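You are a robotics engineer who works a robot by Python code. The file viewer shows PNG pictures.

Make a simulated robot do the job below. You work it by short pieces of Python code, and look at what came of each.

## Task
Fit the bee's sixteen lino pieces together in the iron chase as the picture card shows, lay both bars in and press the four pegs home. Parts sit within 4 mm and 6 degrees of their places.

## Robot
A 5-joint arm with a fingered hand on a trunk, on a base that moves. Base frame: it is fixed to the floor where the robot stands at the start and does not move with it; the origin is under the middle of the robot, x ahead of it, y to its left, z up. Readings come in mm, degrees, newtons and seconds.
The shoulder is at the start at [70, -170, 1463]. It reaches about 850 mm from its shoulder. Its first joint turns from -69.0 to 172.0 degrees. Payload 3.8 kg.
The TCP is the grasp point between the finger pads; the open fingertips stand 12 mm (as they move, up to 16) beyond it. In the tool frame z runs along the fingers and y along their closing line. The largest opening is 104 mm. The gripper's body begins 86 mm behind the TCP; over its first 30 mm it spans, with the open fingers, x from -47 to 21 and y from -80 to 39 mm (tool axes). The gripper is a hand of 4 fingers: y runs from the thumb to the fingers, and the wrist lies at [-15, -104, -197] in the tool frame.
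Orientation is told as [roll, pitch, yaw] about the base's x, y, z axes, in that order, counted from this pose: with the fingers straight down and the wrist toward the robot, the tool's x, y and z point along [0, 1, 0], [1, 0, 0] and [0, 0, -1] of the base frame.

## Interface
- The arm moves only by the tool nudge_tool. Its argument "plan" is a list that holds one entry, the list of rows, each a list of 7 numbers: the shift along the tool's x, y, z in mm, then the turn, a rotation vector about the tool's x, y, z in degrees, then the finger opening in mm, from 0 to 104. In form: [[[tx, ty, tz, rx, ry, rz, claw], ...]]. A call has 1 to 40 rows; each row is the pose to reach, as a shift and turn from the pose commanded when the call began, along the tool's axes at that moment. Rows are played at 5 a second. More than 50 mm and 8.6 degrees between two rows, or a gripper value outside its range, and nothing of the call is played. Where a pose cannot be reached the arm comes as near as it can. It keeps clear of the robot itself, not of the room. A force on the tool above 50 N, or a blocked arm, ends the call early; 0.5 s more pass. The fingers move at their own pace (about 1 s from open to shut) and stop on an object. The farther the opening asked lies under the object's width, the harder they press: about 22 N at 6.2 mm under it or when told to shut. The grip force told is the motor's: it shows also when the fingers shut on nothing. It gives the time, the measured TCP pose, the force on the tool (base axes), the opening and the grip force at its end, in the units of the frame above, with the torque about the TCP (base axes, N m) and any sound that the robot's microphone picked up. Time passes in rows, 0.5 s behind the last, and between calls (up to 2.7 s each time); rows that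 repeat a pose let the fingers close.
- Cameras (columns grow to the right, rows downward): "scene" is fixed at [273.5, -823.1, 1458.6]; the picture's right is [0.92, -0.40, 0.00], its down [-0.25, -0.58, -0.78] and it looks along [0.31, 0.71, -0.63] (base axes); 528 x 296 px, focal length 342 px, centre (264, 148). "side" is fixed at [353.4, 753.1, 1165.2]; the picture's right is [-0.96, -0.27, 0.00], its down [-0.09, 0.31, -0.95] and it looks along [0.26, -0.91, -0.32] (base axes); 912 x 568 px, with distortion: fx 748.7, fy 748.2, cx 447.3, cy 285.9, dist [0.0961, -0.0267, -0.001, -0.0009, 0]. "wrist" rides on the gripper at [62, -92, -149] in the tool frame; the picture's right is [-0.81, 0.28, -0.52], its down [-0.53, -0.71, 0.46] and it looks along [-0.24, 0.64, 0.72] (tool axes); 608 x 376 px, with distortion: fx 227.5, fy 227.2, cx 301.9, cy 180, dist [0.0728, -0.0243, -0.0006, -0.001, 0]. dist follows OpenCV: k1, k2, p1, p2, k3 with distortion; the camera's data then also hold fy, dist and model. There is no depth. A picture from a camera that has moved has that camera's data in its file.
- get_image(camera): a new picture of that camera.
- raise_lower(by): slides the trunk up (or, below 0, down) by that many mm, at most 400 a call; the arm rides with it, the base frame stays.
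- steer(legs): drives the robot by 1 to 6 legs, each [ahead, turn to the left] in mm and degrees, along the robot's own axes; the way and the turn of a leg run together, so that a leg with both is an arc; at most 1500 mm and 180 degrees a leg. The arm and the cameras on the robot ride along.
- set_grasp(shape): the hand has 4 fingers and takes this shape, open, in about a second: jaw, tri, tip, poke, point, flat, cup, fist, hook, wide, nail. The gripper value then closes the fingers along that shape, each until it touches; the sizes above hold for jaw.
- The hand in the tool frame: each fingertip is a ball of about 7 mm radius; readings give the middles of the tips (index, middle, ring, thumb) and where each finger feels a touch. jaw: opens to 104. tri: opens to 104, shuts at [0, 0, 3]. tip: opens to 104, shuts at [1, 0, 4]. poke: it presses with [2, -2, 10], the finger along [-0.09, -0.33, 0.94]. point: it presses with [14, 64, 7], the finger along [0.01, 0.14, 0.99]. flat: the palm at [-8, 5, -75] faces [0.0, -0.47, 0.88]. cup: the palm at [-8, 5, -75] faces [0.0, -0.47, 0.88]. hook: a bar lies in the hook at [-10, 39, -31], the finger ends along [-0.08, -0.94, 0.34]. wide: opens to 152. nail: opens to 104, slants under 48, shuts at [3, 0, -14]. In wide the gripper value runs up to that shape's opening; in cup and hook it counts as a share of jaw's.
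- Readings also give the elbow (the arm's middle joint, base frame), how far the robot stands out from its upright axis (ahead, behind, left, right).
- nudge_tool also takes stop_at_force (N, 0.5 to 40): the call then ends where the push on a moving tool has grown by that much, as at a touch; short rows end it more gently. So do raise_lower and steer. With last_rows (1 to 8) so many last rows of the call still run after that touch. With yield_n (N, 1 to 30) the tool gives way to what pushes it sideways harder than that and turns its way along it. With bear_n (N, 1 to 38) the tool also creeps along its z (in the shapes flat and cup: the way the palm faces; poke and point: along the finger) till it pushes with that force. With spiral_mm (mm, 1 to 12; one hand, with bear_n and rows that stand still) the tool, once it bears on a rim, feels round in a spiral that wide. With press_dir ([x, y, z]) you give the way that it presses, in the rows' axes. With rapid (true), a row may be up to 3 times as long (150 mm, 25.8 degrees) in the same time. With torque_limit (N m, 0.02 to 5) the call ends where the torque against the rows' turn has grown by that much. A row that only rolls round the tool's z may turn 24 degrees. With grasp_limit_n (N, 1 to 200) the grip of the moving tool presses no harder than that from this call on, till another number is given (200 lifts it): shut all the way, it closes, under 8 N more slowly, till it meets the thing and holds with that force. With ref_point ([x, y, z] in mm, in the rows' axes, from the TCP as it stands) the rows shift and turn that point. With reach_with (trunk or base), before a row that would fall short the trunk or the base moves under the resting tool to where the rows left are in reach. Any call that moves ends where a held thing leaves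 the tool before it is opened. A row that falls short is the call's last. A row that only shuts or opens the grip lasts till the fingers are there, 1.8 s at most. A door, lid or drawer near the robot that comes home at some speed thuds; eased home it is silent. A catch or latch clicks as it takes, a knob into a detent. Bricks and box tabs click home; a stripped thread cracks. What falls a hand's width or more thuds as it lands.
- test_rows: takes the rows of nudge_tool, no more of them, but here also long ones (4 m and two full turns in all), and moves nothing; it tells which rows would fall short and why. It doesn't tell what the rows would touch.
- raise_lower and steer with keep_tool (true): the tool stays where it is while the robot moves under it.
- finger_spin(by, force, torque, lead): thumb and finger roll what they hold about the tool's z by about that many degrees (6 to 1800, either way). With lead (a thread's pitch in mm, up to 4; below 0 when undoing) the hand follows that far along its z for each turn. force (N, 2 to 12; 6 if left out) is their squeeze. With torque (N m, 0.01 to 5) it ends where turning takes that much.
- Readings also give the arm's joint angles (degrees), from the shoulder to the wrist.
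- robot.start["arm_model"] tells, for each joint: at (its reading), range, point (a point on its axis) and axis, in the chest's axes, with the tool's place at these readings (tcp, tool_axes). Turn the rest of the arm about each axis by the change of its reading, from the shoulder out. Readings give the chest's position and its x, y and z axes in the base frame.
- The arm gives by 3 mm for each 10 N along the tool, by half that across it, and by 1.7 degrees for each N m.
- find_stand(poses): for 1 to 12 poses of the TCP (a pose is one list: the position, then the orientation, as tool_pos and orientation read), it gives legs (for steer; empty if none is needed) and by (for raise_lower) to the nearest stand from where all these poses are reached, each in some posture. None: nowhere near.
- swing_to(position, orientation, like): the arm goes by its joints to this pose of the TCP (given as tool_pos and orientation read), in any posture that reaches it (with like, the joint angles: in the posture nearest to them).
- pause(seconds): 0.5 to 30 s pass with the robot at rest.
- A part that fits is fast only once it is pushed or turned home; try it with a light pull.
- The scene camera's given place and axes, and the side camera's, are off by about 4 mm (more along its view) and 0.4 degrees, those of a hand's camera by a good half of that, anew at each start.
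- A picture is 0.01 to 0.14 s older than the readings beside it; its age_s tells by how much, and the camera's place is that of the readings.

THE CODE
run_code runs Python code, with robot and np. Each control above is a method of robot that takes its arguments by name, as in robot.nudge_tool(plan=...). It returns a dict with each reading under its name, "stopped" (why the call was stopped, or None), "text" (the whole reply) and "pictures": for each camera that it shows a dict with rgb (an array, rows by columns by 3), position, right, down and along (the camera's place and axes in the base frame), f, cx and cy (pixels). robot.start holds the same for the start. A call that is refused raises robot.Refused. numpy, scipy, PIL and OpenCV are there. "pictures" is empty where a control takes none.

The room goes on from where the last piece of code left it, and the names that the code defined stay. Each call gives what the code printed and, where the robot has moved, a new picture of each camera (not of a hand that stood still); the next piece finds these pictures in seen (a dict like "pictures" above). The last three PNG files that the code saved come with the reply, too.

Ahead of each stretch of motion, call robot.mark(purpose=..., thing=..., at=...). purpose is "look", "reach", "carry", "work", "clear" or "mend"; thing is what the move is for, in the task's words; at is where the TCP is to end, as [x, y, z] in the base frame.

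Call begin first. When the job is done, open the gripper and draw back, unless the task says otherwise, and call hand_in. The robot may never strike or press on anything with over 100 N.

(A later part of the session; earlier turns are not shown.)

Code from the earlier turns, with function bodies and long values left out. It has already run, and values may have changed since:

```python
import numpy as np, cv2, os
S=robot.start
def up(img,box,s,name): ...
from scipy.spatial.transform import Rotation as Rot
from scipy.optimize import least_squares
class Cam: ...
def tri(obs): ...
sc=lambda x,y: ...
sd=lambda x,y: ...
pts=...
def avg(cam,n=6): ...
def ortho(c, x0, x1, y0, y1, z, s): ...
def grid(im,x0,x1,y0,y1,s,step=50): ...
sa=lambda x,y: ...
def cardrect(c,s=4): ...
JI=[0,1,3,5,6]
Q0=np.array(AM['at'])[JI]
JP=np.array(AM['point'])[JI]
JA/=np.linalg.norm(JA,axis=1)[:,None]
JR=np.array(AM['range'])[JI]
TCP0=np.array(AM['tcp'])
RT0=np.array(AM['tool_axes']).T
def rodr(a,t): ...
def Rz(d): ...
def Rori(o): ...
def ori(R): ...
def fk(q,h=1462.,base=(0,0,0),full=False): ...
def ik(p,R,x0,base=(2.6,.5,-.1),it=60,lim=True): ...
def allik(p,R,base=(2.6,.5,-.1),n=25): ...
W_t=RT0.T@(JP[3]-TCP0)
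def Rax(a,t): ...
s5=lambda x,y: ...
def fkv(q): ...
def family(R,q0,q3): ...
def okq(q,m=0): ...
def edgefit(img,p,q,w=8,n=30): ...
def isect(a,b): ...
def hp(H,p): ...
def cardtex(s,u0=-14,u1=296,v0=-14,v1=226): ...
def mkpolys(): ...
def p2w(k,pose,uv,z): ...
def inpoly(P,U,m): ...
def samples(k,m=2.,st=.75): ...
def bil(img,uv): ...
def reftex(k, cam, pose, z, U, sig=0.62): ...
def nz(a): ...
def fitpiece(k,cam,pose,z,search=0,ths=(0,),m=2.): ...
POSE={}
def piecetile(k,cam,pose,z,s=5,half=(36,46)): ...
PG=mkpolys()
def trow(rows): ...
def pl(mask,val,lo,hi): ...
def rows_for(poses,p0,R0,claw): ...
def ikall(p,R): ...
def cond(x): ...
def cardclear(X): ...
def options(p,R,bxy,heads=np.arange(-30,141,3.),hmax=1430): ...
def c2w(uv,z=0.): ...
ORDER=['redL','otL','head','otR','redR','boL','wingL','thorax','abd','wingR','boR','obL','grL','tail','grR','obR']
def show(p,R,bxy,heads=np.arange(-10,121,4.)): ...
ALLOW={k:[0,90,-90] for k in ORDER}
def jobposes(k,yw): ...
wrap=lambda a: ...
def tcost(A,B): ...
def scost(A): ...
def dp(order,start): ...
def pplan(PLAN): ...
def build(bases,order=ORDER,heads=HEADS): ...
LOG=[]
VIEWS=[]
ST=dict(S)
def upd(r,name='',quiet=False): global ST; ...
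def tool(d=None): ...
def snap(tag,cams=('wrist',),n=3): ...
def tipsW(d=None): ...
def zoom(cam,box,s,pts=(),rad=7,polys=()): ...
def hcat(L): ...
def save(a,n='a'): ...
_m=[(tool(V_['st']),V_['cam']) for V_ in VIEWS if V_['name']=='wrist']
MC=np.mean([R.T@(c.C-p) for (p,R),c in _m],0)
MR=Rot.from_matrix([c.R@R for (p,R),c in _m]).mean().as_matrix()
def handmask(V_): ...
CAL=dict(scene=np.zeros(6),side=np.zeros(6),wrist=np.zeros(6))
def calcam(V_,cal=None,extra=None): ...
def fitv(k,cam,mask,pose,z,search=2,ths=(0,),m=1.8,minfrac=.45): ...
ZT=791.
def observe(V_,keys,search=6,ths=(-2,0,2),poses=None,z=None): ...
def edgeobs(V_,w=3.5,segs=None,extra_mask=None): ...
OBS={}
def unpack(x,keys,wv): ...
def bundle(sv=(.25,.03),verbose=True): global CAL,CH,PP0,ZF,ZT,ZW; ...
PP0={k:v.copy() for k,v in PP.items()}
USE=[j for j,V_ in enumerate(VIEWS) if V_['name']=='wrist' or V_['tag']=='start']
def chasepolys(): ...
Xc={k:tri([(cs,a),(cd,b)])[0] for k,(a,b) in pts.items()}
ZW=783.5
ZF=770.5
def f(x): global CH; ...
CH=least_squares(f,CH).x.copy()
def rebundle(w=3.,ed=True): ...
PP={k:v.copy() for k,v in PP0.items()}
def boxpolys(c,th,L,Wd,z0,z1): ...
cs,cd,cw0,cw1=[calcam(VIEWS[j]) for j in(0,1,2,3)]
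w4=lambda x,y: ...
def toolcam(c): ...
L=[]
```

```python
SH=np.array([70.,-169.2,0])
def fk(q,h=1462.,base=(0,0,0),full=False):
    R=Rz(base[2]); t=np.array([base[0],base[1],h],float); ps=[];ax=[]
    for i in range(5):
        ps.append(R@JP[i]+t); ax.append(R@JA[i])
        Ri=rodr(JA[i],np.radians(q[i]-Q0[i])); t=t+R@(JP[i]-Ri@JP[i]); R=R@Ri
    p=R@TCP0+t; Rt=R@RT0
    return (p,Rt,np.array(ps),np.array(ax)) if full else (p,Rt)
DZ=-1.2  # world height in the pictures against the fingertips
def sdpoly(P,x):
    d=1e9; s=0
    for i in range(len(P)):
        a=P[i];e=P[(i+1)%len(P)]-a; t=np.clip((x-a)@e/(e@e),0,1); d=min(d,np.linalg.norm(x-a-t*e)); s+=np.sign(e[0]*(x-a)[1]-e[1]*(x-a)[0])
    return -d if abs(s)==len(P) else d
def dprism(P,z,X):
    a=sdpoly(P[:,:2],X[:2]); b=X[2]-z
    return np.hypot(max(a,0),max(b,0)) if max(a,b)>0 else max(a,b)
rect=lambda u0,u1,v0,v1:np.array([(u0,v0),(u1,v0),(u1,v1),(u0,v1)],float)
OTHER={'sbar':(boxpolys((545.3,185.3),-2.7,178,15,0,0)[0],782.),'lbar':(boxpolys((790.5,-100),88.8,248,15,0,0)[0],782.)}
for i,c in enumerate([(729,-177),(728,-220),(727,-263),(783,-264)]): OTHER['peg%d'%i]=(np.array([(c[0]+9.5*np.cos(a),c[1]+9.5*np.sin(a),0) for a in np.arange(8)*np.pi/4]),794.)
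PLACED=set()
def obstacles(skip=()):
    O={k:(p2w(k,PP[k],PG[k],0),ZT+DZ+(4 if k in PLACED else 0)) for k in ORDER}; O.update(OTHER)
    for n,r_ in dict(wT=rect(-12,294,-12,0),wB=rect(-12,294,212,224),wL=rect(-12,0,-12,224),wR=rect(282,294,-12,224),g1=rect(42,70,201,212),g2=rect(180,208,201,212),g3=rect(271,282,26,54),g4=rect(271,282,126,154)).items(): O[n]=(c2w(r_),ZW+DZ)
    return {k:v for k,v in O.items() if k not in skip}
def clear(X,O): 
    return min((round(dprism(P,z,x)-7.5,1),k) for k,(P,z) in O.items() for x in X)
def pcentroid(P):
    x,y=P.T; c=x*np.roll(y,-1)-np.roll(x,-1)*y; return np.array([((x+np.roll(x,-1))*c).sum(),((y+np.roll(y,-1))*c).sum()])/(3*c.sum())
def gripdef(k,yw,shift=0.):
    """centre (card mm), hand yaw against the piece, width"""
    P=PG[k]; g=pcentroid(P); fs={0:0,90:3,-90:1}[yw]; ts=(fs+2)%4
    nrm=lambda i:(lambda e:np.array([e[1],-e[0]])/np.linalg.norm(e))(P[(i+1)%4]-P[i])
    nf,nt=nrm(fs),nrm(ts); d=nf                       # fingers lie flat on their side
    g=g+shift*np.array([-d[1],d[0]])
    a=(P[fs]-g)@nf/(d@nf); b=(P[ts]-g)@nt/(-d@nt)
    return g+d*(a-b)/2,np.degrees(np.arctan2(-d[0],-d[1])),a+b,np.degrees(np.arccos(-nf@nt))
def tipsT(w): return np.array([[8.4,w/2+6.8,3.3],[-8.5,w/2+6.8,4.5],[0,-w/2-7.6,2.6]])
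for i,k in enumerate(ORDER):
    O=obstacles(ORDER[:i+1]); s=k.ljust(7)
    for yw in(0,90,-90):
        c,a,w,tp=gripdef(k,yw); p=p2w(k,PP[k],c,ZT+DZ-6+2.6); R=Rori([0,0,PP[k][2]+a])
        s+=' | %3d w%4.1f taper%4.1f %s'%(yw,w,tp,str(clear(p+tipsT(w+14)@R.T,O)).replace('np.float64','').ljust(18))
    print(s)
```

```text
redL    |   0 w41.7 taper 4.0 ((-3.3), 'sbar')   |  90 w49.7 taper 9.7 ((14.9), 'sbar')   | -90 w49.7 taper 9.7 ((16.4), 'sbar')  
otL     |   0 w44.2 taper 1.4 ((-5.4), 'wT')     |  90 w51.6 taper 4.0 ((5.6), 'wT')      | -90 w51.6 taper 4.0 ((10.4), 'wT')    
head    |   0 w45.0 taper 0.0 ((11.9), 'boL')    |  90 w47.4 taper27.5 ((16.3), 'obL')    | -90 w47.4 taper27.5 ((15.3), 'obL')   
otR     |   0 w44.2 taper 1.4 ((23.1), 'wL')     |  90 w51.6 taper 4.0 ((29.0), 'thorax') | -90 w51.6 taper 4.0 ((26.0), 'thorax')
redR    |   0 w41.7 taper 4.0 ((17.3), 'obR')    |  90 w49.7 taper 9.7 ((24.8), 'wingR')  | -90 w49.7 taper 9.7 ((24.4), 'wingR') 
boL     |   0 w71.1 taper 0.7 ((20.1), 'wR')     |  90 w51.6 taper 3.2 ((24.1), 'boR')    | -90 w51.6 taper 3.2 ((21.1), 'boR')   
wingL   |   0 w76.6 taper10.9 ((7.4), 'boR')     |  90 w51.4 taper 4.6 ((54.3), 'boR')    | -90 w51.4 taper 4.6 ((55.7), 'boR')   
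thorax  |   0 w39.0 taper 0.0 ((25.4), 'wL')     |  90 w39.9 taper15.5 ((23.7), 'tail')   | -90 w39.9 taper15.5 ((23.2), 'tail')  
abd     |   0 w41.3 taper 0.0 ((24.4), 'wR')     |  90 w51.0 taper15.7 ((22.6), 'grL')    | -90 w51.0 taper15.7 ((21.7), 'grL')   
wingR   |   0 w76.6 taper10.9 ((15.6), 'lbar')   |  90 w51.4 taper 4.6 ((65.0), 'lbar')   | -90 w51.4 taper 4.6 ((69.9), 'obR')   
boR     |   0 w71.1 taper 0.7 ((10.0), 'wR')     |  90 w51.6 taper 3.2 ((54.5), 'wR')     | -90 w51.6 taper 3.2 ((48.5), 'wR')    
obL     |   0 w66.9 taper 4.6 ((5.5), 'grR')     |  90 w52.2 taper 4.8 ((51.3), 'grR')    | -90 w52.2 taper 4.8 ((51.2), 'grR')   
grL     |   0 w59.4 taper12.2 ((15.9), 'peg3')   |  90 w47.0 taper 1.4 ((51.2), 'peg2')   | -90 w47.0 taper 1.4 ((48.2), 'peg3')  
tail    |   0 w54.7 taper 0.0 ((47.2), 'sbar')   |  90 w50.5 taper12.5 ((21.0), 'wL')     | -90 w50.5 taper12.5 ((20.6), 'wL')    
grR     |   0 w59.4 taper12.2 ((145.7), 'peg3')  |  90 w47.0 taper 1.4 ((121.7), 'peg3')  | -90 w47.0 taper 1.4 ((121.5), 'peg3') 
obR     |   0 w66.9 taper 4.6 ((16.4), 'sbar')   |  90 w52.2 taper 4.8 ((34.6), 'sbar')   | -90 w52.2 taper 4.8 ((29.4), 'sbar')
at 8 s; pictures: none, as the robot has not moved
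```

```python
ALLOW['redL']=[-90]; ALLOW['otL']=[90,-90]; ALLOW['redR']=[-90]
for k in ('thorax','abd'): ALLOW[k]=[0,90]
GAP=22.
def slidedir(k,yw):
    """unit direction (card) from the place toward the set-down spot, and the sideways 'away' direction"""
    P=PG[k]
    if yw==0: e=P[3]-P[0]; e=e/np.linalg.norm(e); return e,np.array([e[1],-e[0]])
    e=P[1]-P[0]; e=e/np.linalg.norm(e); return e,np.array([-e[1],e[0]])
def setoff(k,yw,g=None,side=2.5):
    e,n=slidedir(k,yw); ex={('obL',90):3,('obL',-90):3,('grR',90):3,('grR',-90):3,('grL',90):0,('wingL',0):0}.get((k,yw),0)
    return e*(g or GAP)+n*(side+ex)
def jobposes(k,yw):
    c,a,w,_=gripdef(k,yw); z=ZT+DZ-6+2.6
    return (p2w(k,PP[k],c,z),Rori([0,0,PP[k][2]+a])),(c2w(c+setoff(k,yw),z+4),Rori([0,0,CH[2]+a]))
BASE=np.array([74.,-164.5,90.05])
build([BASE[:2]],heads=np.arange(-20,131,2.))
tot,PLAN=dp(ORDER,np.r_[Q0,1462,90,0,BASE[:2]]); print(tot); pplan(PLAN)
def solve5(q0,h,base,fun):
    r=least_squares(lambda q:np.r_[fun(*fk(q,h,base)),.01*(q-q0)],q0,bounds=(JR[:,0]+1.5,JR[:,1]-1.5)); return r.x
def tiltq(x,base,w,thumb,rise=17,adv=0.,dzp=0.):
    p0,R0=fk(x[:5],x[5],base); T=tipsT(w); X0=p0+T@R0.T; P0_=X0[2] if thumb else X0[:2].mean(0); d=R0[:,1]*(1 if thumb else -1); d[2]=0
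    def f(p,R):
        X=p+T@R.T; P=X[2] if thumb else X[:2].mean(0); zi=X[:2,2].min()-X0[:2,2].min() if thumb else X[2,2]-X0[2,2]
        rv=Rot.from_matrix(R0.T@R).as_rotvec(degrees=True)
        return np.r_[5*(P-P0_-adv*d-[0,0,dzp]),3*min(zi-rise,0),.05*rv[0],.15*rv[1],(.2 if thumb else 1)*rv[2]]
    q=solve5(x[:5],x[5],base,f); p,R=fk(q,x[5],base); return q,Rot.from_matrix(R0.T@R).as_rotvec(degrees=True),np.abs(f(p,R)[:4]).max()
for k,yw,a,b in PLAN:
    w=gripdef(k,yw)[2]+5; bs=np.r_[BASE[:2],b[6]]
    print(k,yw,[(np.round(rv),round(e,1)) for q,rv,e in(tiltq(b[:6],bs,w,yw!=-90,17,adv) for adv in(0,25))])
```

```text
4222.281367510352
redL    -90 [  -5   37   84  -71   81 1331   90] 0.37 [  74 -164] | [  18   27   49  -97  134 1383   68] 0.31 [  74 -164]
otL     -90 [  15   34   47  -83  117 1376   68] 0.3 [  74 -164] | [  10   28   63 -100  130 1373   64] 0.36 [  74 -164]
head      0 [  -5   32   74  -89  120 1391   32] 0.37 [  74 -164] | [ -34   46   96  -59   99 1361   70] 0.37 [  74 -164]
otR      90 [   2   36   54  -63  100 1407   86] 0.4 [  74 -164] | [ -47   46   46   35   54 1409   86] 0.18 [  74 -164]
redR    -90 [ -52  106   44   53   98 1048   86] 0.45 [  74 -164] | [   9   28   63  -98  130 1384   50] 0.36 [  74 -164]
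boL      90 [ -44   50  104  -65  114 1342   50] 0.34 [  74 -164] | [ -45  121  114    3   92 1110   50] 0.22 [  74 -164]
wingL     0 [ -53  130  103   38   50 1119    4] 0.28 [  74 -164] | [ -32   44  117  -82   98 1288   70] 0.31 [  74 -164]
thorax    0 [ -51  109  107   -5   94 1166   70] 0.21 [  74 -164] | [ -40   50  112  -70  105 1315   70] 0.31 [  74 -164]
abd       0 [  10   32   64  -97  120 1347   40] 0.33 [  74 -164] | [ -36   48  128  -85   97 1252   64] 0.33 [  74 -164]
wingR    90 [  26   33   61  -67   54 1254   64] 0.43 [  74 -164] | [ -52  114  107   17   68 1164   40] 0.19 [  74 -164]
boR       0 [ -55  122  114   20   53 1156   16] 0.2 [  74 -164] | [ -15   26  120  -75   45 1260   34] 0.51 [  74 -164]
obL      90 [   7   35   60  -82  108 1365   34] 0.34 [  74 -164] | [ -52  104  124  -15   79 1183   58] 0.24 [  74 -164]
grL       0 [ -56   83   44   58   67 1195   58] 0.3 [  74 -164] | [ -42   44  129  -98  121 1270   80] 0.34 [  74 -164]
tail     90 [ -55   93  113   -9   73 1226   80] 0.22 [  74 -164] | [ -53  111  122   -2   69 1172   44] 0.21 [  74 -164]
grR      90 [  26   41   46  -88  101 1267   36] 0.45 [  74 -164] | [ -51  112  126   -7   75 1159   36] 0.22 [  74 -164]
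obR      90 [ -53  118   84    7  117 1116   76] 0.2 [  74 -164] | [ -51  114  122    0   70 1158   30] 0.2 [  74 -164]
redL -90 [(array([15., 23., -0.]), np.float64(0.2)), (array([15., 20., -0.]), np.float64(0.2))]
otL -90 [(array([14., 24., -0.]), np.float64(0.2)), (array([14., 21., -0.]), np.float64(0.2))]
head 0 [(array([-1., -4.,  1.]), np.float64(34.0)), (array([-2., -4.,  5.]), np.float64(29.4))]
otR 90 [(array([-14.,   2.,  -1.]), np.float64(0.0)), (array([-14.,   3.,  -1.]), np.float64(0.0))]
redR -90 [(array([15., 23., -0.]), np.float64(0.2)), (array([15., 21., -0.]), np.float64(0.2))]
boL 90 [(array([-14.,   1.,  -0.]), np.float64(0.0)), (array([ -8., -23.,  41.]), np.float64(0.6))]
wingL 0 [(array([ 12.,  55., -54.]), np.float64(0.5)), (array([-4., -6., 41.]), np.float64(15.0))]
thorax 0 [(array([-1., -4.,  9.]), np.float64(31.9)), (array([-3., -4., -0.]), np.float64(29.6))]
abd 0 [(array([-1., -4., -9.]), np.float64(34.7)), (array([-3., -4., -4.]), np.float64(29.6))]
wingR 90 [(array([-13.,  -3.,   1.]), np.float64(0.0)), (array([-21., -12.,   4.]), np.float64(0.0))]
boR 0 [(array([-11.,  10.,  -9.]), np.float64(0.1)), (array([-11.,   8.,  -7.]), np.float64(0.1))]
obL 90 [(array([-10., -11.,  29.]), np.float64(4.7)), (array([-17.,  -0.,   0.]), np.float64(0.0))]
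grL 0 [(array([-2., -4.,  7.]), np.float64(28.1)), (array([-7., -5., 14.]), np.float64(14.4))]
tail 90 [(array([-15.,   6.,  -2.]), np.float64(0.0)), (array([-24.,  -4.,   2.]), np.float64(0.0))]
grR 90 [(array([-16.,   9.,  -3.]), np.float64(0.0)), (array([-24.,  -2.,   1.]), np.float64(0.0))]
obR 90 [(array([-14.,   4.,  -1.]), np.float64(0.0)), (array([-25.,  -6.,   2.]), np.float64(0.0))]
at 8 s; pictures: none, as the robot has not moved
```

```python
CAMNOW=None; MOUNT=[(tool(V_['st']),V_['cam']) for V_ in VIEWS if V_['name']=='wrist']
def look(r=None):
    global CAMNOW,MC,MR
    p=(r or {}).get('pictures',{}).get('wrist') or robot.get_image(camera='wrist')['pictures']['wrist']
    CAMNOW=Cam(p); ST['cam']=(CAMNOW.C,CAMNOW.R); MOUNT.append((tool(),CAMNOW)); 
    MC=np.mean([R.T@(c.C-p) for (p,R),c in MOUNT],0); MR=Rot.from_matrix([c.R@R for (p,R),c in MOUNT]).mean().as_matrix()
def now(): return toolcam(CAMNOW)
def qnow(d=None): return np.array((d or ST)['joint angles'])[JI]
def do(name,fn,quiet=True,**kw):
    r=fn(**kw); upd(r,name,True); look(r); p,R=now(); d=ST
    ex={k:v for k,v in d.items() if k not in S and k not in('name','cam')}
    if not quiet or d['stopped'] or ex: print(name,'t',d['t'],'p',p.round(1),'o',ori(R).round(1),'F',d['wrist_force'],'w',d['gripper_width'],d['finger_force'],'h',d['chest position'][2],('STOP '+str(d['stopped'])) if d['stopped'] else '',ex or '')
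    return r
def local():
    """joint angles, trunk height and base pose that agree with the measured tool pose"""
    p,R=now(); q=qnow(); pl,Rl=fk(q,0,(0,0,0)); M=R@Rl.T; ph=np.degrees(np.arctan2(M[1,0],M[0,0])); t=p-Rz(ph)@pl
    return np.r_[q,t[2]],np.array([t[0],t[1],ph])
def spheres(q,h,base,held=0):
    p,R,ps,_=fk(q,h,base,True); E,W=ps[2],ps[3]
    X=np.array([p+R@t for t in([0,0,3],[0,40,3],[0,-40,3],[-12,15,-70],[-15,-50,-130],MC)]+[W,(E+W)/2,E]); r=np.array([30 if held else 12,12,12,45,50,30,60,55,60.])
    return X,r
def room(q,h,base,held=0):
    X,r=spheres(q,h,base,held); over=(X[:,0]>400-r)&(X[:,1]>-650-r)&(X[:,1]<320+r)
    return min(np.min(np.where(over,X[:,2]-r-797,200)),np.min(cardclear(X)-r))
def jpath(qa,qb,h,base,held=0,minroom=14):
    s=np.linspace(0,1,13)[1:-1,None]; pa,Ra=fk(qa,h,base); pb,Rb=fk(qb,h,base)
    cur=lambda m,s:qa+(qb-qa)*s+4*s*(1-s)*m
    def f(m):
        Q=cur(m,s); F=[(pa,Ra)]+[fk(q,h,base) for q in Q]+[(pb,Rb)]; P=np.array([a for a,b in F]); Z=np.array([b[:2,2] for a,b in F[1:-1]])
        return np.r_[.35*np.diff(P,axis=0).ravel(),(20 if held else 10)*Z.ravel(),.25*m,[2*min(room(q,h,base,held)-minroom,0) for q in Q],3*np.maximum(JR[:,0]+5-Q,0).ravel(),3*np.maximum(Q-JR[:,1]+5,0).ravel(),3*np.maximum(8-Q[:,1],0),3*np.maximum(12-Q[:,2],0)]
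    m=least_squares(f,np.zeros(5),max_nfev=25).x if np.abs(qb-qa).max()>6 else np.zeros(5)
    ss=np.linspace(0,1,121); Q=cur(m,ss[:,None]); F=[fk(q,h,base) for q in Q]
    d=[max(np.linalg.norm(F[i+1][0]-F[i][0])/44,Rot.from_matrix(F[i][1].T@F[i+1][1]).magnitude()*57.3/7.6,np.abs(Q[i+1]-Q[i]).max()/11,1e-6) for i in range(120)]
    L=np.r_[0,np.cumsum(d)]; n=int(np.ceil(L[-1]))+(3 if L[-1]>2 else 1); v=np.minimum(np.minimum(np.arange(1,n+1),np.arange(n,0,-1))/2.5,1); c=np.cumsum(v)/v.sum()*L[-1]
    Qr=cur(m,np.interp(c,L,ss)[:,None])
    return Qr,dict(room=round(min(room(q,h,base,held) for q in Q[::4])),tilt=round(max(np.degrees(np.arccos(np.clip(-b[2,2],-1,1))) for a,b in F)),length=round(sum(np.linalg.norm(F[i+1][0]-F[i][0]) for i in range(120))),rows=n)
def qrows(Q,claw):
    x,b=local(); p0,R0=fk(x[:5],x[5],b); return rows_for([fk(q,x[5],b) for q in Q],p0,R0,claw)
CLAW=104.
def armto(qb,claw=None,held=0,name='arm',quiet=False,test=True):
    global CLAW
    x,b=local(); Q,info=jpath(x[:5],qb,x[5],b,held); c1=CLAW if claw is None else claw
    cl=np.interp(np.arange(len(Q)),[0,max(min(len(Q)-1,6),1)],[CLAW,c1]) if len(Q)>1 else [c1]
    assert info['room']>2 or np.abs(qb-x[:5]).max()<6,info
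    rows=qrows(Q,cl)
    if test and len(rows)<=40:
        t=robot.test_rows(plan=[rows])['text']; assert t.startswith('every row'),(t,info)
    for i in range(0,len(Q),40):
        do(name,robot.nudge_tool,quiet,plan=[qrows(Q[i:i+40],cl[i:i+40])]); assert not ST['stopped']
    CLAW=c1
    if not quiet: print('   ',info,'dq',(qnow()-qb).round(1))
look(); x,b=local(); print(x,b)
k='redL'; c,a,w,_=gripdef(k,-90); (pg,Rg),_=jobposes(k,-90)
xg,e=ik(pg,Rg,PLAN[0][2][:6],b); print(xg,e,pg,ori(Rg),w)
armto(xg[:5],w+16); print(ST['fingertips'],local())
v=snap('over redL',('wrist','side'))
```

```text
[ -53.     67.2   113.5   -23.5    67.2  1461.13] [  74.57 -166.67   90.09]
[  -4.61   36.59   83.99  -71.52   80.97 1329.61] 0.004121356216193364 [578.18 226.73 788.68] [ 0.    0.   14.76] 49.697382541516475
arm t 11.1 p [577.7 226.8 922. ] o [ 0.1  0.1 14.8] F [0.5, 0.5, -0.5] w 66.2 0.0 h 1463.4  {"joints allow a turn about the tool's z of": [0.0, 0.0]}
    {'room': 108, 'tilt': 4, 'length': 170, 'rows': 13} dq [-0.1  0.   0.2  0.   0.1]
[[9.2, 40.4, 3.4], [-7.7, 39.8, 3.8], [-24.9, -7.2, -55.7], [-0.3, -41.6, 2.7]] (array([  -4.7 ,   36.6 ,   84.2 ,  -71.5 ,   81.1 , 1462.44]), array([  74.66, -166.82,   90.07]))
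at 11 s; pictures: scene, wrist, side
```

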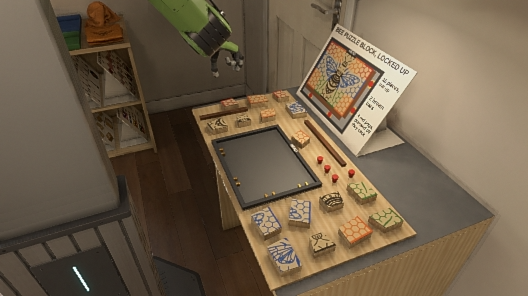

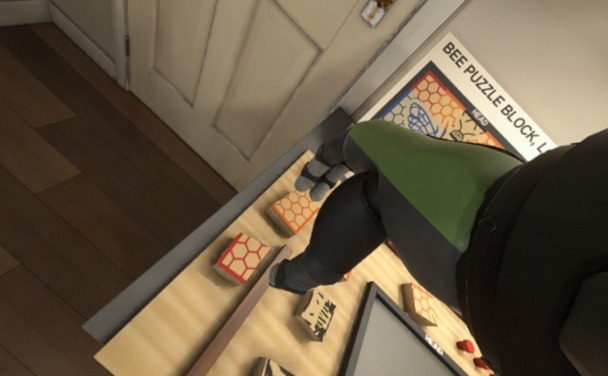

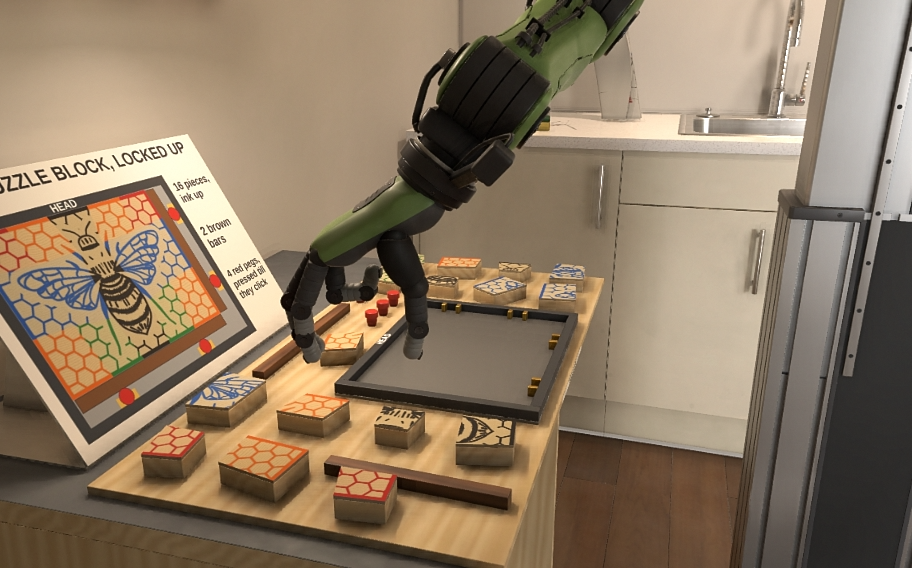

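```python
rows=[[0,0,d,0,0,0,CLAW] for d in(4,10,18,25)]
print(robot.test_rows(plan=[rows])['text'])
r=do('down',robot.nudge_tool,False,plan=[rows]); print(r['text'])
```

```text
would fall short: row 4 (row 4: the arm can't take that pose from this posture; short by 9.0 mm and 1.0 degrees; no clear posture reaches the last pose from here; it does with the base 100.0 mm ahead and 0.0 to the left; it does with the tool turned by [15.0, 4.0, 0.0] degrees about the base axes; with reach_with the robot looks for a place from which the rows are in reach)
fingertips at the last pose, as now bent (base frame): [[614.0, 245.0, 892.0], [618.0, 229.0, 892.0], [577.0, 201.0, 951.0], [538.0, 216.0, 893.0]]
down t 12.3 p [580.3 226.8 903.3] o [ 0.3  1.  14.8] F [-0.4, 0.5, 0.3] w 66.2 0.0 h 1463.4  {'out of reach, approached as far as the arm can': "row 4 (row 4: the arm can't take that pose from this posture; short by 9.0 mm and 1.0 degrees)", "joints allow a turn about the tool's z of": [0.0, 0.0]}
t: 12.3
tool_pos: [578.8, 226.0, 903.5]
orientation: [0.4, 1.0, 14.8]
wrist_force: [-0.4, 0.5, 0.3]
torque: [0.0, -0.02, 0.0]
gripper_width: 66.2
finger_force: 0.0
shape: tri
fingertips: [[9.2, 40.4, 3.4], [-7.7, 39.8, 3.8], [-24.9, -7.2, -55.7], [-0.3, -41.6, 2.7]]
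joint angles: [-3.9, 35.5, 0.0, 80.2, 0.0, -68.1, 80.4]
elbow: [441.6, -83.8, 1186.1]
out of reach, approached as far as the arm can: row 4 (row 4: the arm can't take that pose from this posture; short by 9.0 mm and 1.0 degrees)
joints allow a turn about the tool's z of: [0.0, 0.0]
trunk travel left (down, up): [-915.0, 25.0]
robot x, y, heading: [73.2, -163.6, 90.2]
stands out: [441.0, 272.0, 309.0, 579.0]
chest position: [74.0, -166.2, 1463.4]
chest axes: [[-0.0001, 1.0, 0.0], [-1.0, -0.0001, 0.0002], [0.0002, 0.0, 1.0]]
at 12 s; pictures: scene, wrist, side
```

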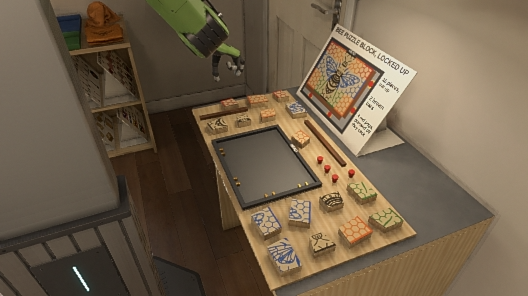

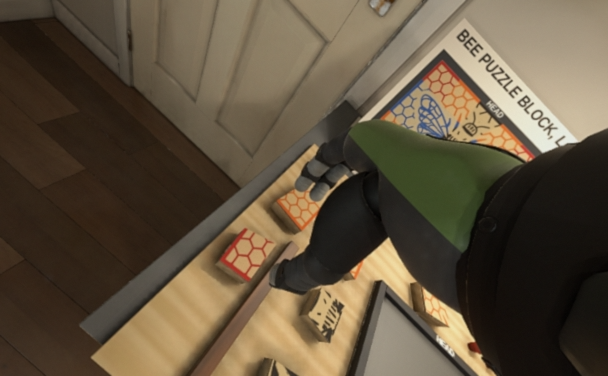

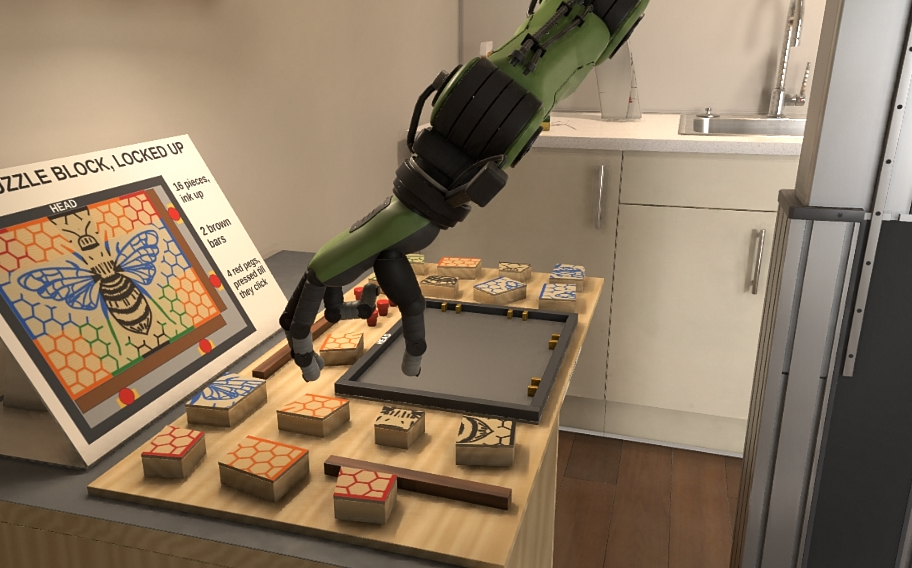

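```python
def cmdoff():
    t=robot.test_rows(plan=[[[0,0,0,0,0,0,CLAW]]]); p,R=now()
    return (np.array(t['fingertips at the last pose, as now bent (base frame)'])-(p+np.array(ST['fingertips'])@R.T)).mean(0)
print('commanded minus measured',cmdoff())
v=snap('over redL 2',('wrist','side'))
def addview(j,keys=None):
    keys=keys or [k for k in ORDER if k not in MOVED]
    OBS[j]=(observe(VIEWS[j],keys,2,(0,),PP0),edgeobs(VIEWS[j],2.5) if not PLACED else [])
MOVED=set()
for j,V_ in enumerate(VIEWS):
    if V_['name']=='wrist' and j not in OBS: addview(j)
bundle(); PP={k:v.copy() for k,v in PP0.items()}
L=[]
for j,V_ in enumerate(VIEWS):
    if V_['name']=='side' and V_['tag'].startswith('over'):
        p,R=toolcam(VIEWS[j-1]['cam']); X=p+tipsT(66.2)@R.T; c=calcam(V_); uv=c.proj(X); L.append(zoom(c,(*(uv.min(0)-[25,45]),*(uv.max(0)+20)),8,X))
save(np.vstack([a[:520,:1150] for a in L]))
```

```text
commanded minus measured [-0.61 -1.61  1.16]
{'scene': array([-0.37, -0.92, -1.38,  0.07,  0.08,  0.27]), 'side': array([-1.07,  1.23,  1.88, -0.11,  0.19,  0.04]), 'wrist': array([ 0.64,  0.56,  0.46, -0.17,  0.01, -0.2 ])} Z [791.7  783.72 773.94] CH [681.46  27.94  -1.1 ] sd [1.12 0.98 1.49 0.06 0.06 0.04 2.01 2.01 2.01 0.43 0.5  0.09]
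0 start scene [0.06, 13.0, 0.13, 78.0] 
1 start side [0.05, 16.0, 0.15, 65.0] 
2 start wrist [0.08, 8.0, 0.15, 52.0] [ 0.2   0.6  -0.08  0.02 -0.01  0.01]
3 arc1 wrist [0.08, 6.0, 0.11, 51.0] [-0.02  0.24 -0.05  0.03  0.01  0.02]
6 stand wrist [0.11, 5.0, 0.45, 9.0] [ 0.02  0.01  0.3   0.01 -0.03  0.  ]
9 over redL wrist [0.14, 4.0, 0.19, 21.0] [-0.01 -0.21 -0.22  0.01  0.01 -0.02]
11 over redL 2 wrist [0.1, 4.0, 0.08, 17.0] [-0.19 -0.9   0.09 -0.03  0.01 -0.01]
at 12 s; pictures: scene, wrist, side, a.png
```

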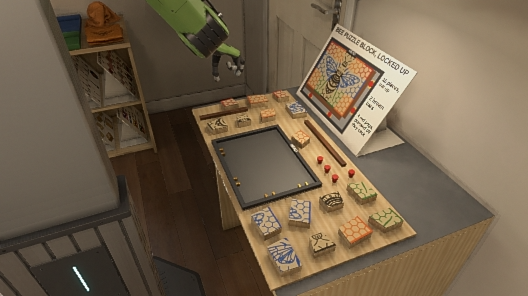

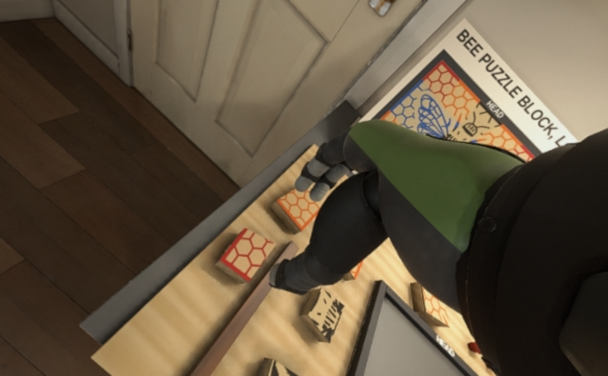

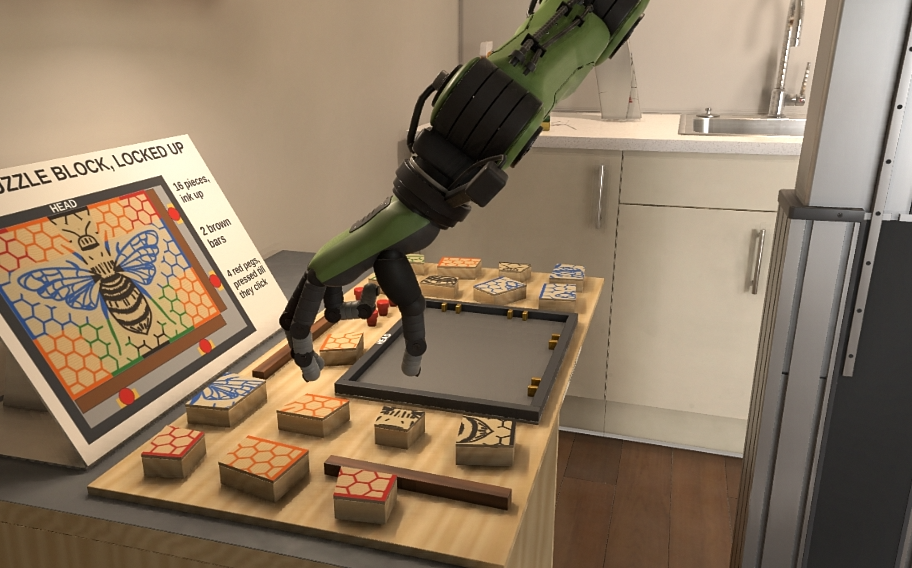

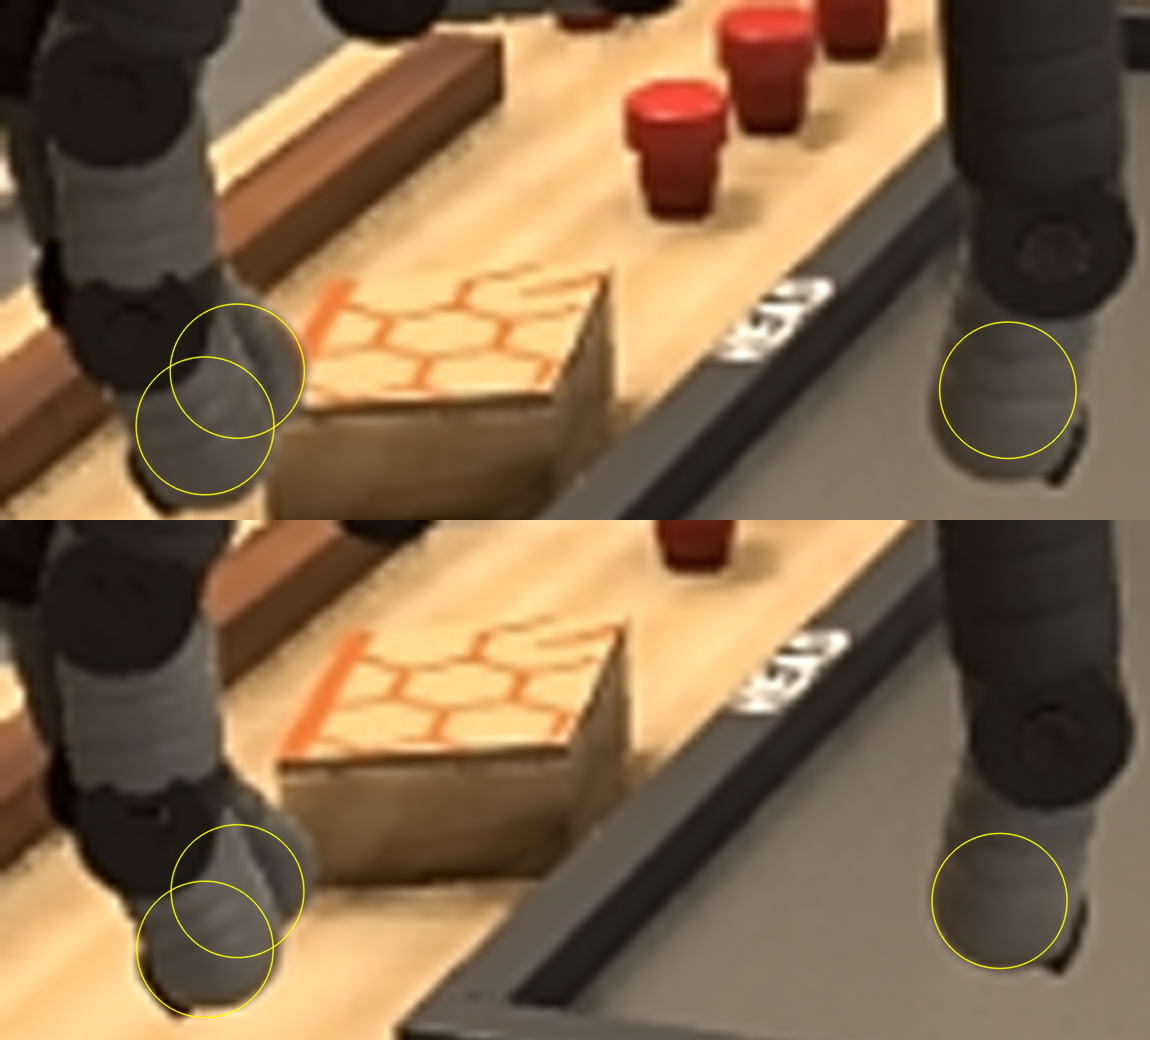

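```python
for d in LOG:
    q=qnow(d); p,R=fk(q,1462.7,(74,-165.5,90.08)); 
    if d['t']>7: print(d['name'],q,'fk',p.round(1),ori(R).round(2),'read',d['tool_pos'],d['orientation'],'chest',d['chest position'],d['trunk travel left (down, up)'])
for j,V_ in enumerate(VIEWS):
    if V_['name']=='wrist':
        p,R=toolcam(V_['cam']); print(j,V_['tag'],p.round(1),ori(R).round(2),V_['st']['tool_pos'])
for i in range(3):
    r=robot.get_image(camera='wrist'); print(r['pictures']['wrist']['position'],r['taken'])
print(robot.test_rows(plan=[[[0,0,0,0,0,0,CLAW]]])['text'])
def pnp(V_,O,E,sv=(1.2,.15)):
    def res(e):
        cam=calcam(V_,None,e); a=[]
        for o in O:
            d=cam.proj(p2w(o['k'],PP[o['k']],o['U'],ZT))-o['uv']; a.append(np.r_[d[0]/.12,((d[1:]-d[0])/.25).ravel()])
        if E:
            X=c2w(np.array([q[0] for q in E]),0); X[:,2]=[ZW if q[1]=='W' else ZF for q in E]; a.append(((cam.proj(X)-np.array([q[2] for q in E]))*np.array([q[3] for q in E])).sum(1)/.5)
        return np.concatenate(a+[e/np.repeat(sv,3)])
    r=least_squares(res,np.zeros(6),loss='soft_l1',f_scale=1.5); return r.x,np.sqrt(np.diag(np.linalg.inv(r.jac.T@r.jac)))
bundle(sv=(.8,.08))
```

```text
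stand [-53.   67.2 113.5 -23.5  67.2] fk [461.8 112.4 965.7] [-0.01  0.   90.08] read [462.5, 110.9, 965.0] [0.0, 0.1, 90.1] chest [73.9, -165.0, 1462.5] [-915.0, 25.0]
arm [ -4.7  36.6  84.2 -71.5  81.1] fk [577.  228.2 922.2] [ 0.16 -0.02 14.78] read [576.9, 226.1, 921.6] [0.1, 0.1, 14.7] chest [74.0, -166.4, 1463.4] [-915.0, 25.0]
down [ -3.9  35.5  80.2 -68.1  80.4] fk [578.6 226.7 904.7] [ 0.33  0.93 14.91] read [578.8, 226.0, 903.5] [0.4, 1.0, 14.8] chest [74.0, -166.2, 1463.4] [-915.0, 25.0]
2 start [ 277.5 -388.6  965.9] [0.   0.01 0.03] [278.1, -388.1, 965.8]
3 arc1 [522.6 -57.4 965.7] [ 0.01 -0.06 45.15] [523.3, -56.2, 964.2]
6 stand [462.5 110.7 964.1] [ 0.08  0.13 90.06] [462.5, 110.9, 965.0]
9 over redL [577.4 226.6 922. ] [ 0.12  0.11 14.77] [576.9, 226.1, 921.6]
11 over redL 2 [580.3 226.8 903.3] [ 0.32  0.98 14.82] [578.8, 226.0, 903.5]
[ 478.3  262.1 1054.6] 
[ 478.3  262.1 1054.6] 
[ 478.3  262.1 1054.6] 
every row is in reach
fingertips at the last pose, as now bent (base frame): [[616.0, 244.0, 900.0], [620.0, 228.0, 900.0], [580.0, 199.0, 960.0], [540.0, 215.0, 903.0]]
{'scene': array([-1.61, -2.48,  0.61,  0.09,  0.05,  0.29]), 'side': array([-0.34,  0.47,  2.09, -0.09,  0.22,  0.02]), 'wrist': array([-0.05,  0.2 ,  0.63, -0.19, -0.07, -0.18])} Z [792.63 784.62 774.59] CH [681.18  28.71  -1.09] sd [1.24 1.13 1.67 0.09 0.09 0.09 2.04 2.04 2.04 0.92 0.97 0.12]
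0 start scene [0.05, 13.0, 0.13, 78.0] 
1 start side [0.04, 16.0, 0.12, 65.0] 
2 start wrist [0.06, 8.0, 0.12, 52.0] [ 0.69  2.18 -0.57  0.02 -0.02 -0.03]
3 arc1 wrist [0.05, 6.0, 0.08, 51.0] [-0.04  0.51 -0.05  0.06  0.02  0.04]
6 stand wrist [0.04, 5.0, 0.3, 9.0] [-0.01  0.04  0.78  0.03 -0.04  0.  ]
9 over redL wrist [0.05, 4.0, 0.08, 21.0] [-0.02 -0.86 -0.54  0.    0.03 -0.03]
11 over redL 2 wrist [0.08, 4.0, 0.08, 17.0] [-0.56 -1.48  0.38 -0.03  0.02  0.  ]
at 12 s; pictures: scene, wrist, side
```

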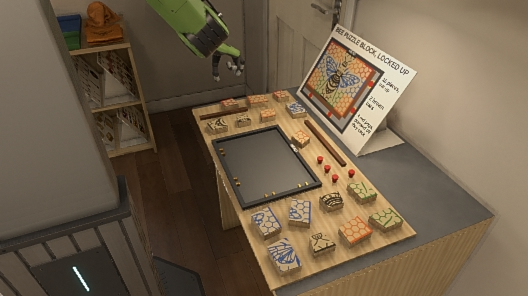

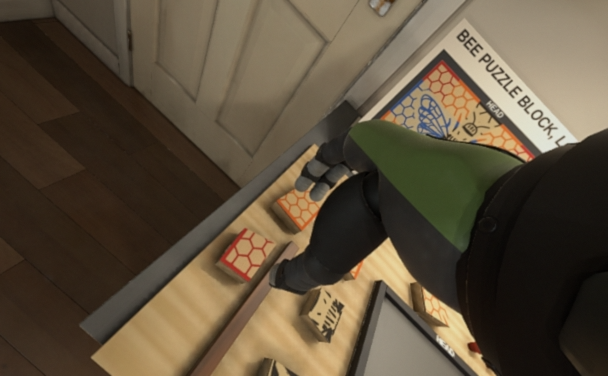

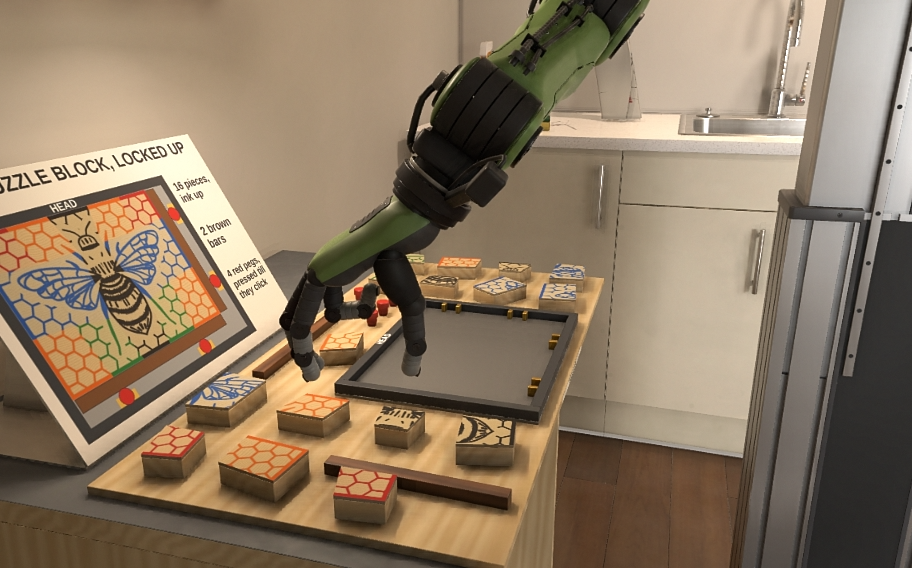

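```python
PP={k:v.copy() for k,v in PP0.items()}; DZ=792.0-ZT
KF=dict(x=np.array([74.2,-166.3,90.08,1462.5]),v=np.array([.4,.4,.002,.3]))
def kfup(i,z,var):
    k=KF['v'][i]/(KF['v'][i]+var); KF['x'][i]+=k*(z-KF['x'][i]); KF['v'][i]*=1-k
EST=None
def fuse(kind=None,by=0):
    global EST
    d=ST; q=qnow(); pt,Rt=tool(); pc,Rc=toolcam(CAMNOW); R=Rot.from_matrix([Rt,Rc]).mean().as_matrix(); pl,Rl=fk(q,0,(0,0,0))
    if kind=='base':
        KF['v'][:3]+=[1.,1.,100]; A=np.array(d['chest axes'])
        for i in(0,1):
            if abs(d['chest position'][i]-KF['x'][i])>5: KF['v'][i]+=1e4
            kfup(i,d['chest position'][i],1.); kfup(i,d['robot x, y, heading'][i],2.5)
        kfup(2,np.degrees(np.arctan2(A[0,1],A[0,0])),.003); kfup(2,d['robot x, y, heading'][2],.02)
    if kind=='trunk':
        KF['x'][3]+=by; KF['v'][3]+=.15
        if d['stopped'] or abs(d['chest position'][2]-KF['x'][3])>3: KF['v'][3]+=1e4
        kfup(3,d['chest position'][2],.6)
    M=R@Rl.T; kfup(2,np.degrees(np.arctan2(M[1,0],M[0,0])),.012)
    pm=(pt+pc)/2; t=pm-Rz(KF['x'][2])@pl; pf=fk(q,KF['x'][3],KF['x'][:3])[0]
    for i,j in((0,0),(1,1),(3,2)): KF['v'][i]+=.01; kfup(i,t[j],.9)
    EST=(.55*pm+.45*pf,R); d['est']=EST; d['res']=(pm-pf).round(1)
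def now(): return EST
HIDE=('name','cam','est','res',"joints allow a turn about the tool's z of")
def do(name,fn,quiet=True,**kw):
    r=fn(**kw); upd(r,name,True); look(r); fuse('trunk' if 'by' in kw else 'base' if 'legs' in kw else None,kw.get('by',0)); p,R=now(); d=ST
    ex={k:v for k,v in d.items() if k not in S and k not in HIDE}
    if not quiet or d['stopped'] or ex: print(name,'t',d['t'],'p',p.round(1),'o',ori(R).round(1),'F',d['wrist_force'],'w',d['gripper_width'],d['finger_force'],'res',d['res'],('STOP '+str(d['stopped'])) if d['stopped'] else '',ex or '')
    return r
def trunk(by,name='trunk',quiet=True,**kw):
    n=int(np.ceil(abs(by)/400))
    for i in range(n): r=do(name,robot.raise_lower,quiet,by=float(by/n),**kw)
    return r
def wristview(tag):
    """hand camera's picture, placed by the fused tool pose"""
    c=Cam(avg('wrist',2)); p,R=now(); c.C=p+R@MC; c.R=MR@R.T; V_=dict(tag=tag,name='wrist',cam=c,st=ST); VIEWS.append(V_); return V_
fuse(); print(now()[0])
(pg,Rg),_=jobposes('redL',-90)
trunk(pg[2]+32-now()[0][2],quiet=False)
V_=wristview('hover redL'); o=observe(V_,['redL','obR','thorax','tail','otR'],2,(0,)); print([(q['k'],(q['pose']-PP[q['k']]).round(1),round(q['ncc'],2),round(q['frac'],2)) for q in o])
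p,R=now(); X=p+tipsT(66.2)@R.T; sv=snap('hover redL',('side',))['side']; c=calcam(VIEWS[-1]); uv=c.proj(X)
save(hcat([zoom(calcam(V_),(190,140,380,330),4,X,polys=[p2w('redL',PP['redL'],PG['redL'],ZT)]),zoom(c,(*(uv.min(0)-[25,45]),*(uv.max(0)+[25,70])),6,X)]))
```

```text
[579.27 226.15 903.88]
trunk t 13.8 p [579.6 225.8 822.7] o [ 0.3  0.9 14.7] F [0.3, 0.3, -0.3] w 66.2 0.1 res [-0.6 -0.3 -1.2]  
[('thorax', array([ 0.3,  0.8, -0. ]), 0.99, np.float64(1.0))]
at 14 s; pictures: scene, wrist, side, a.png
```

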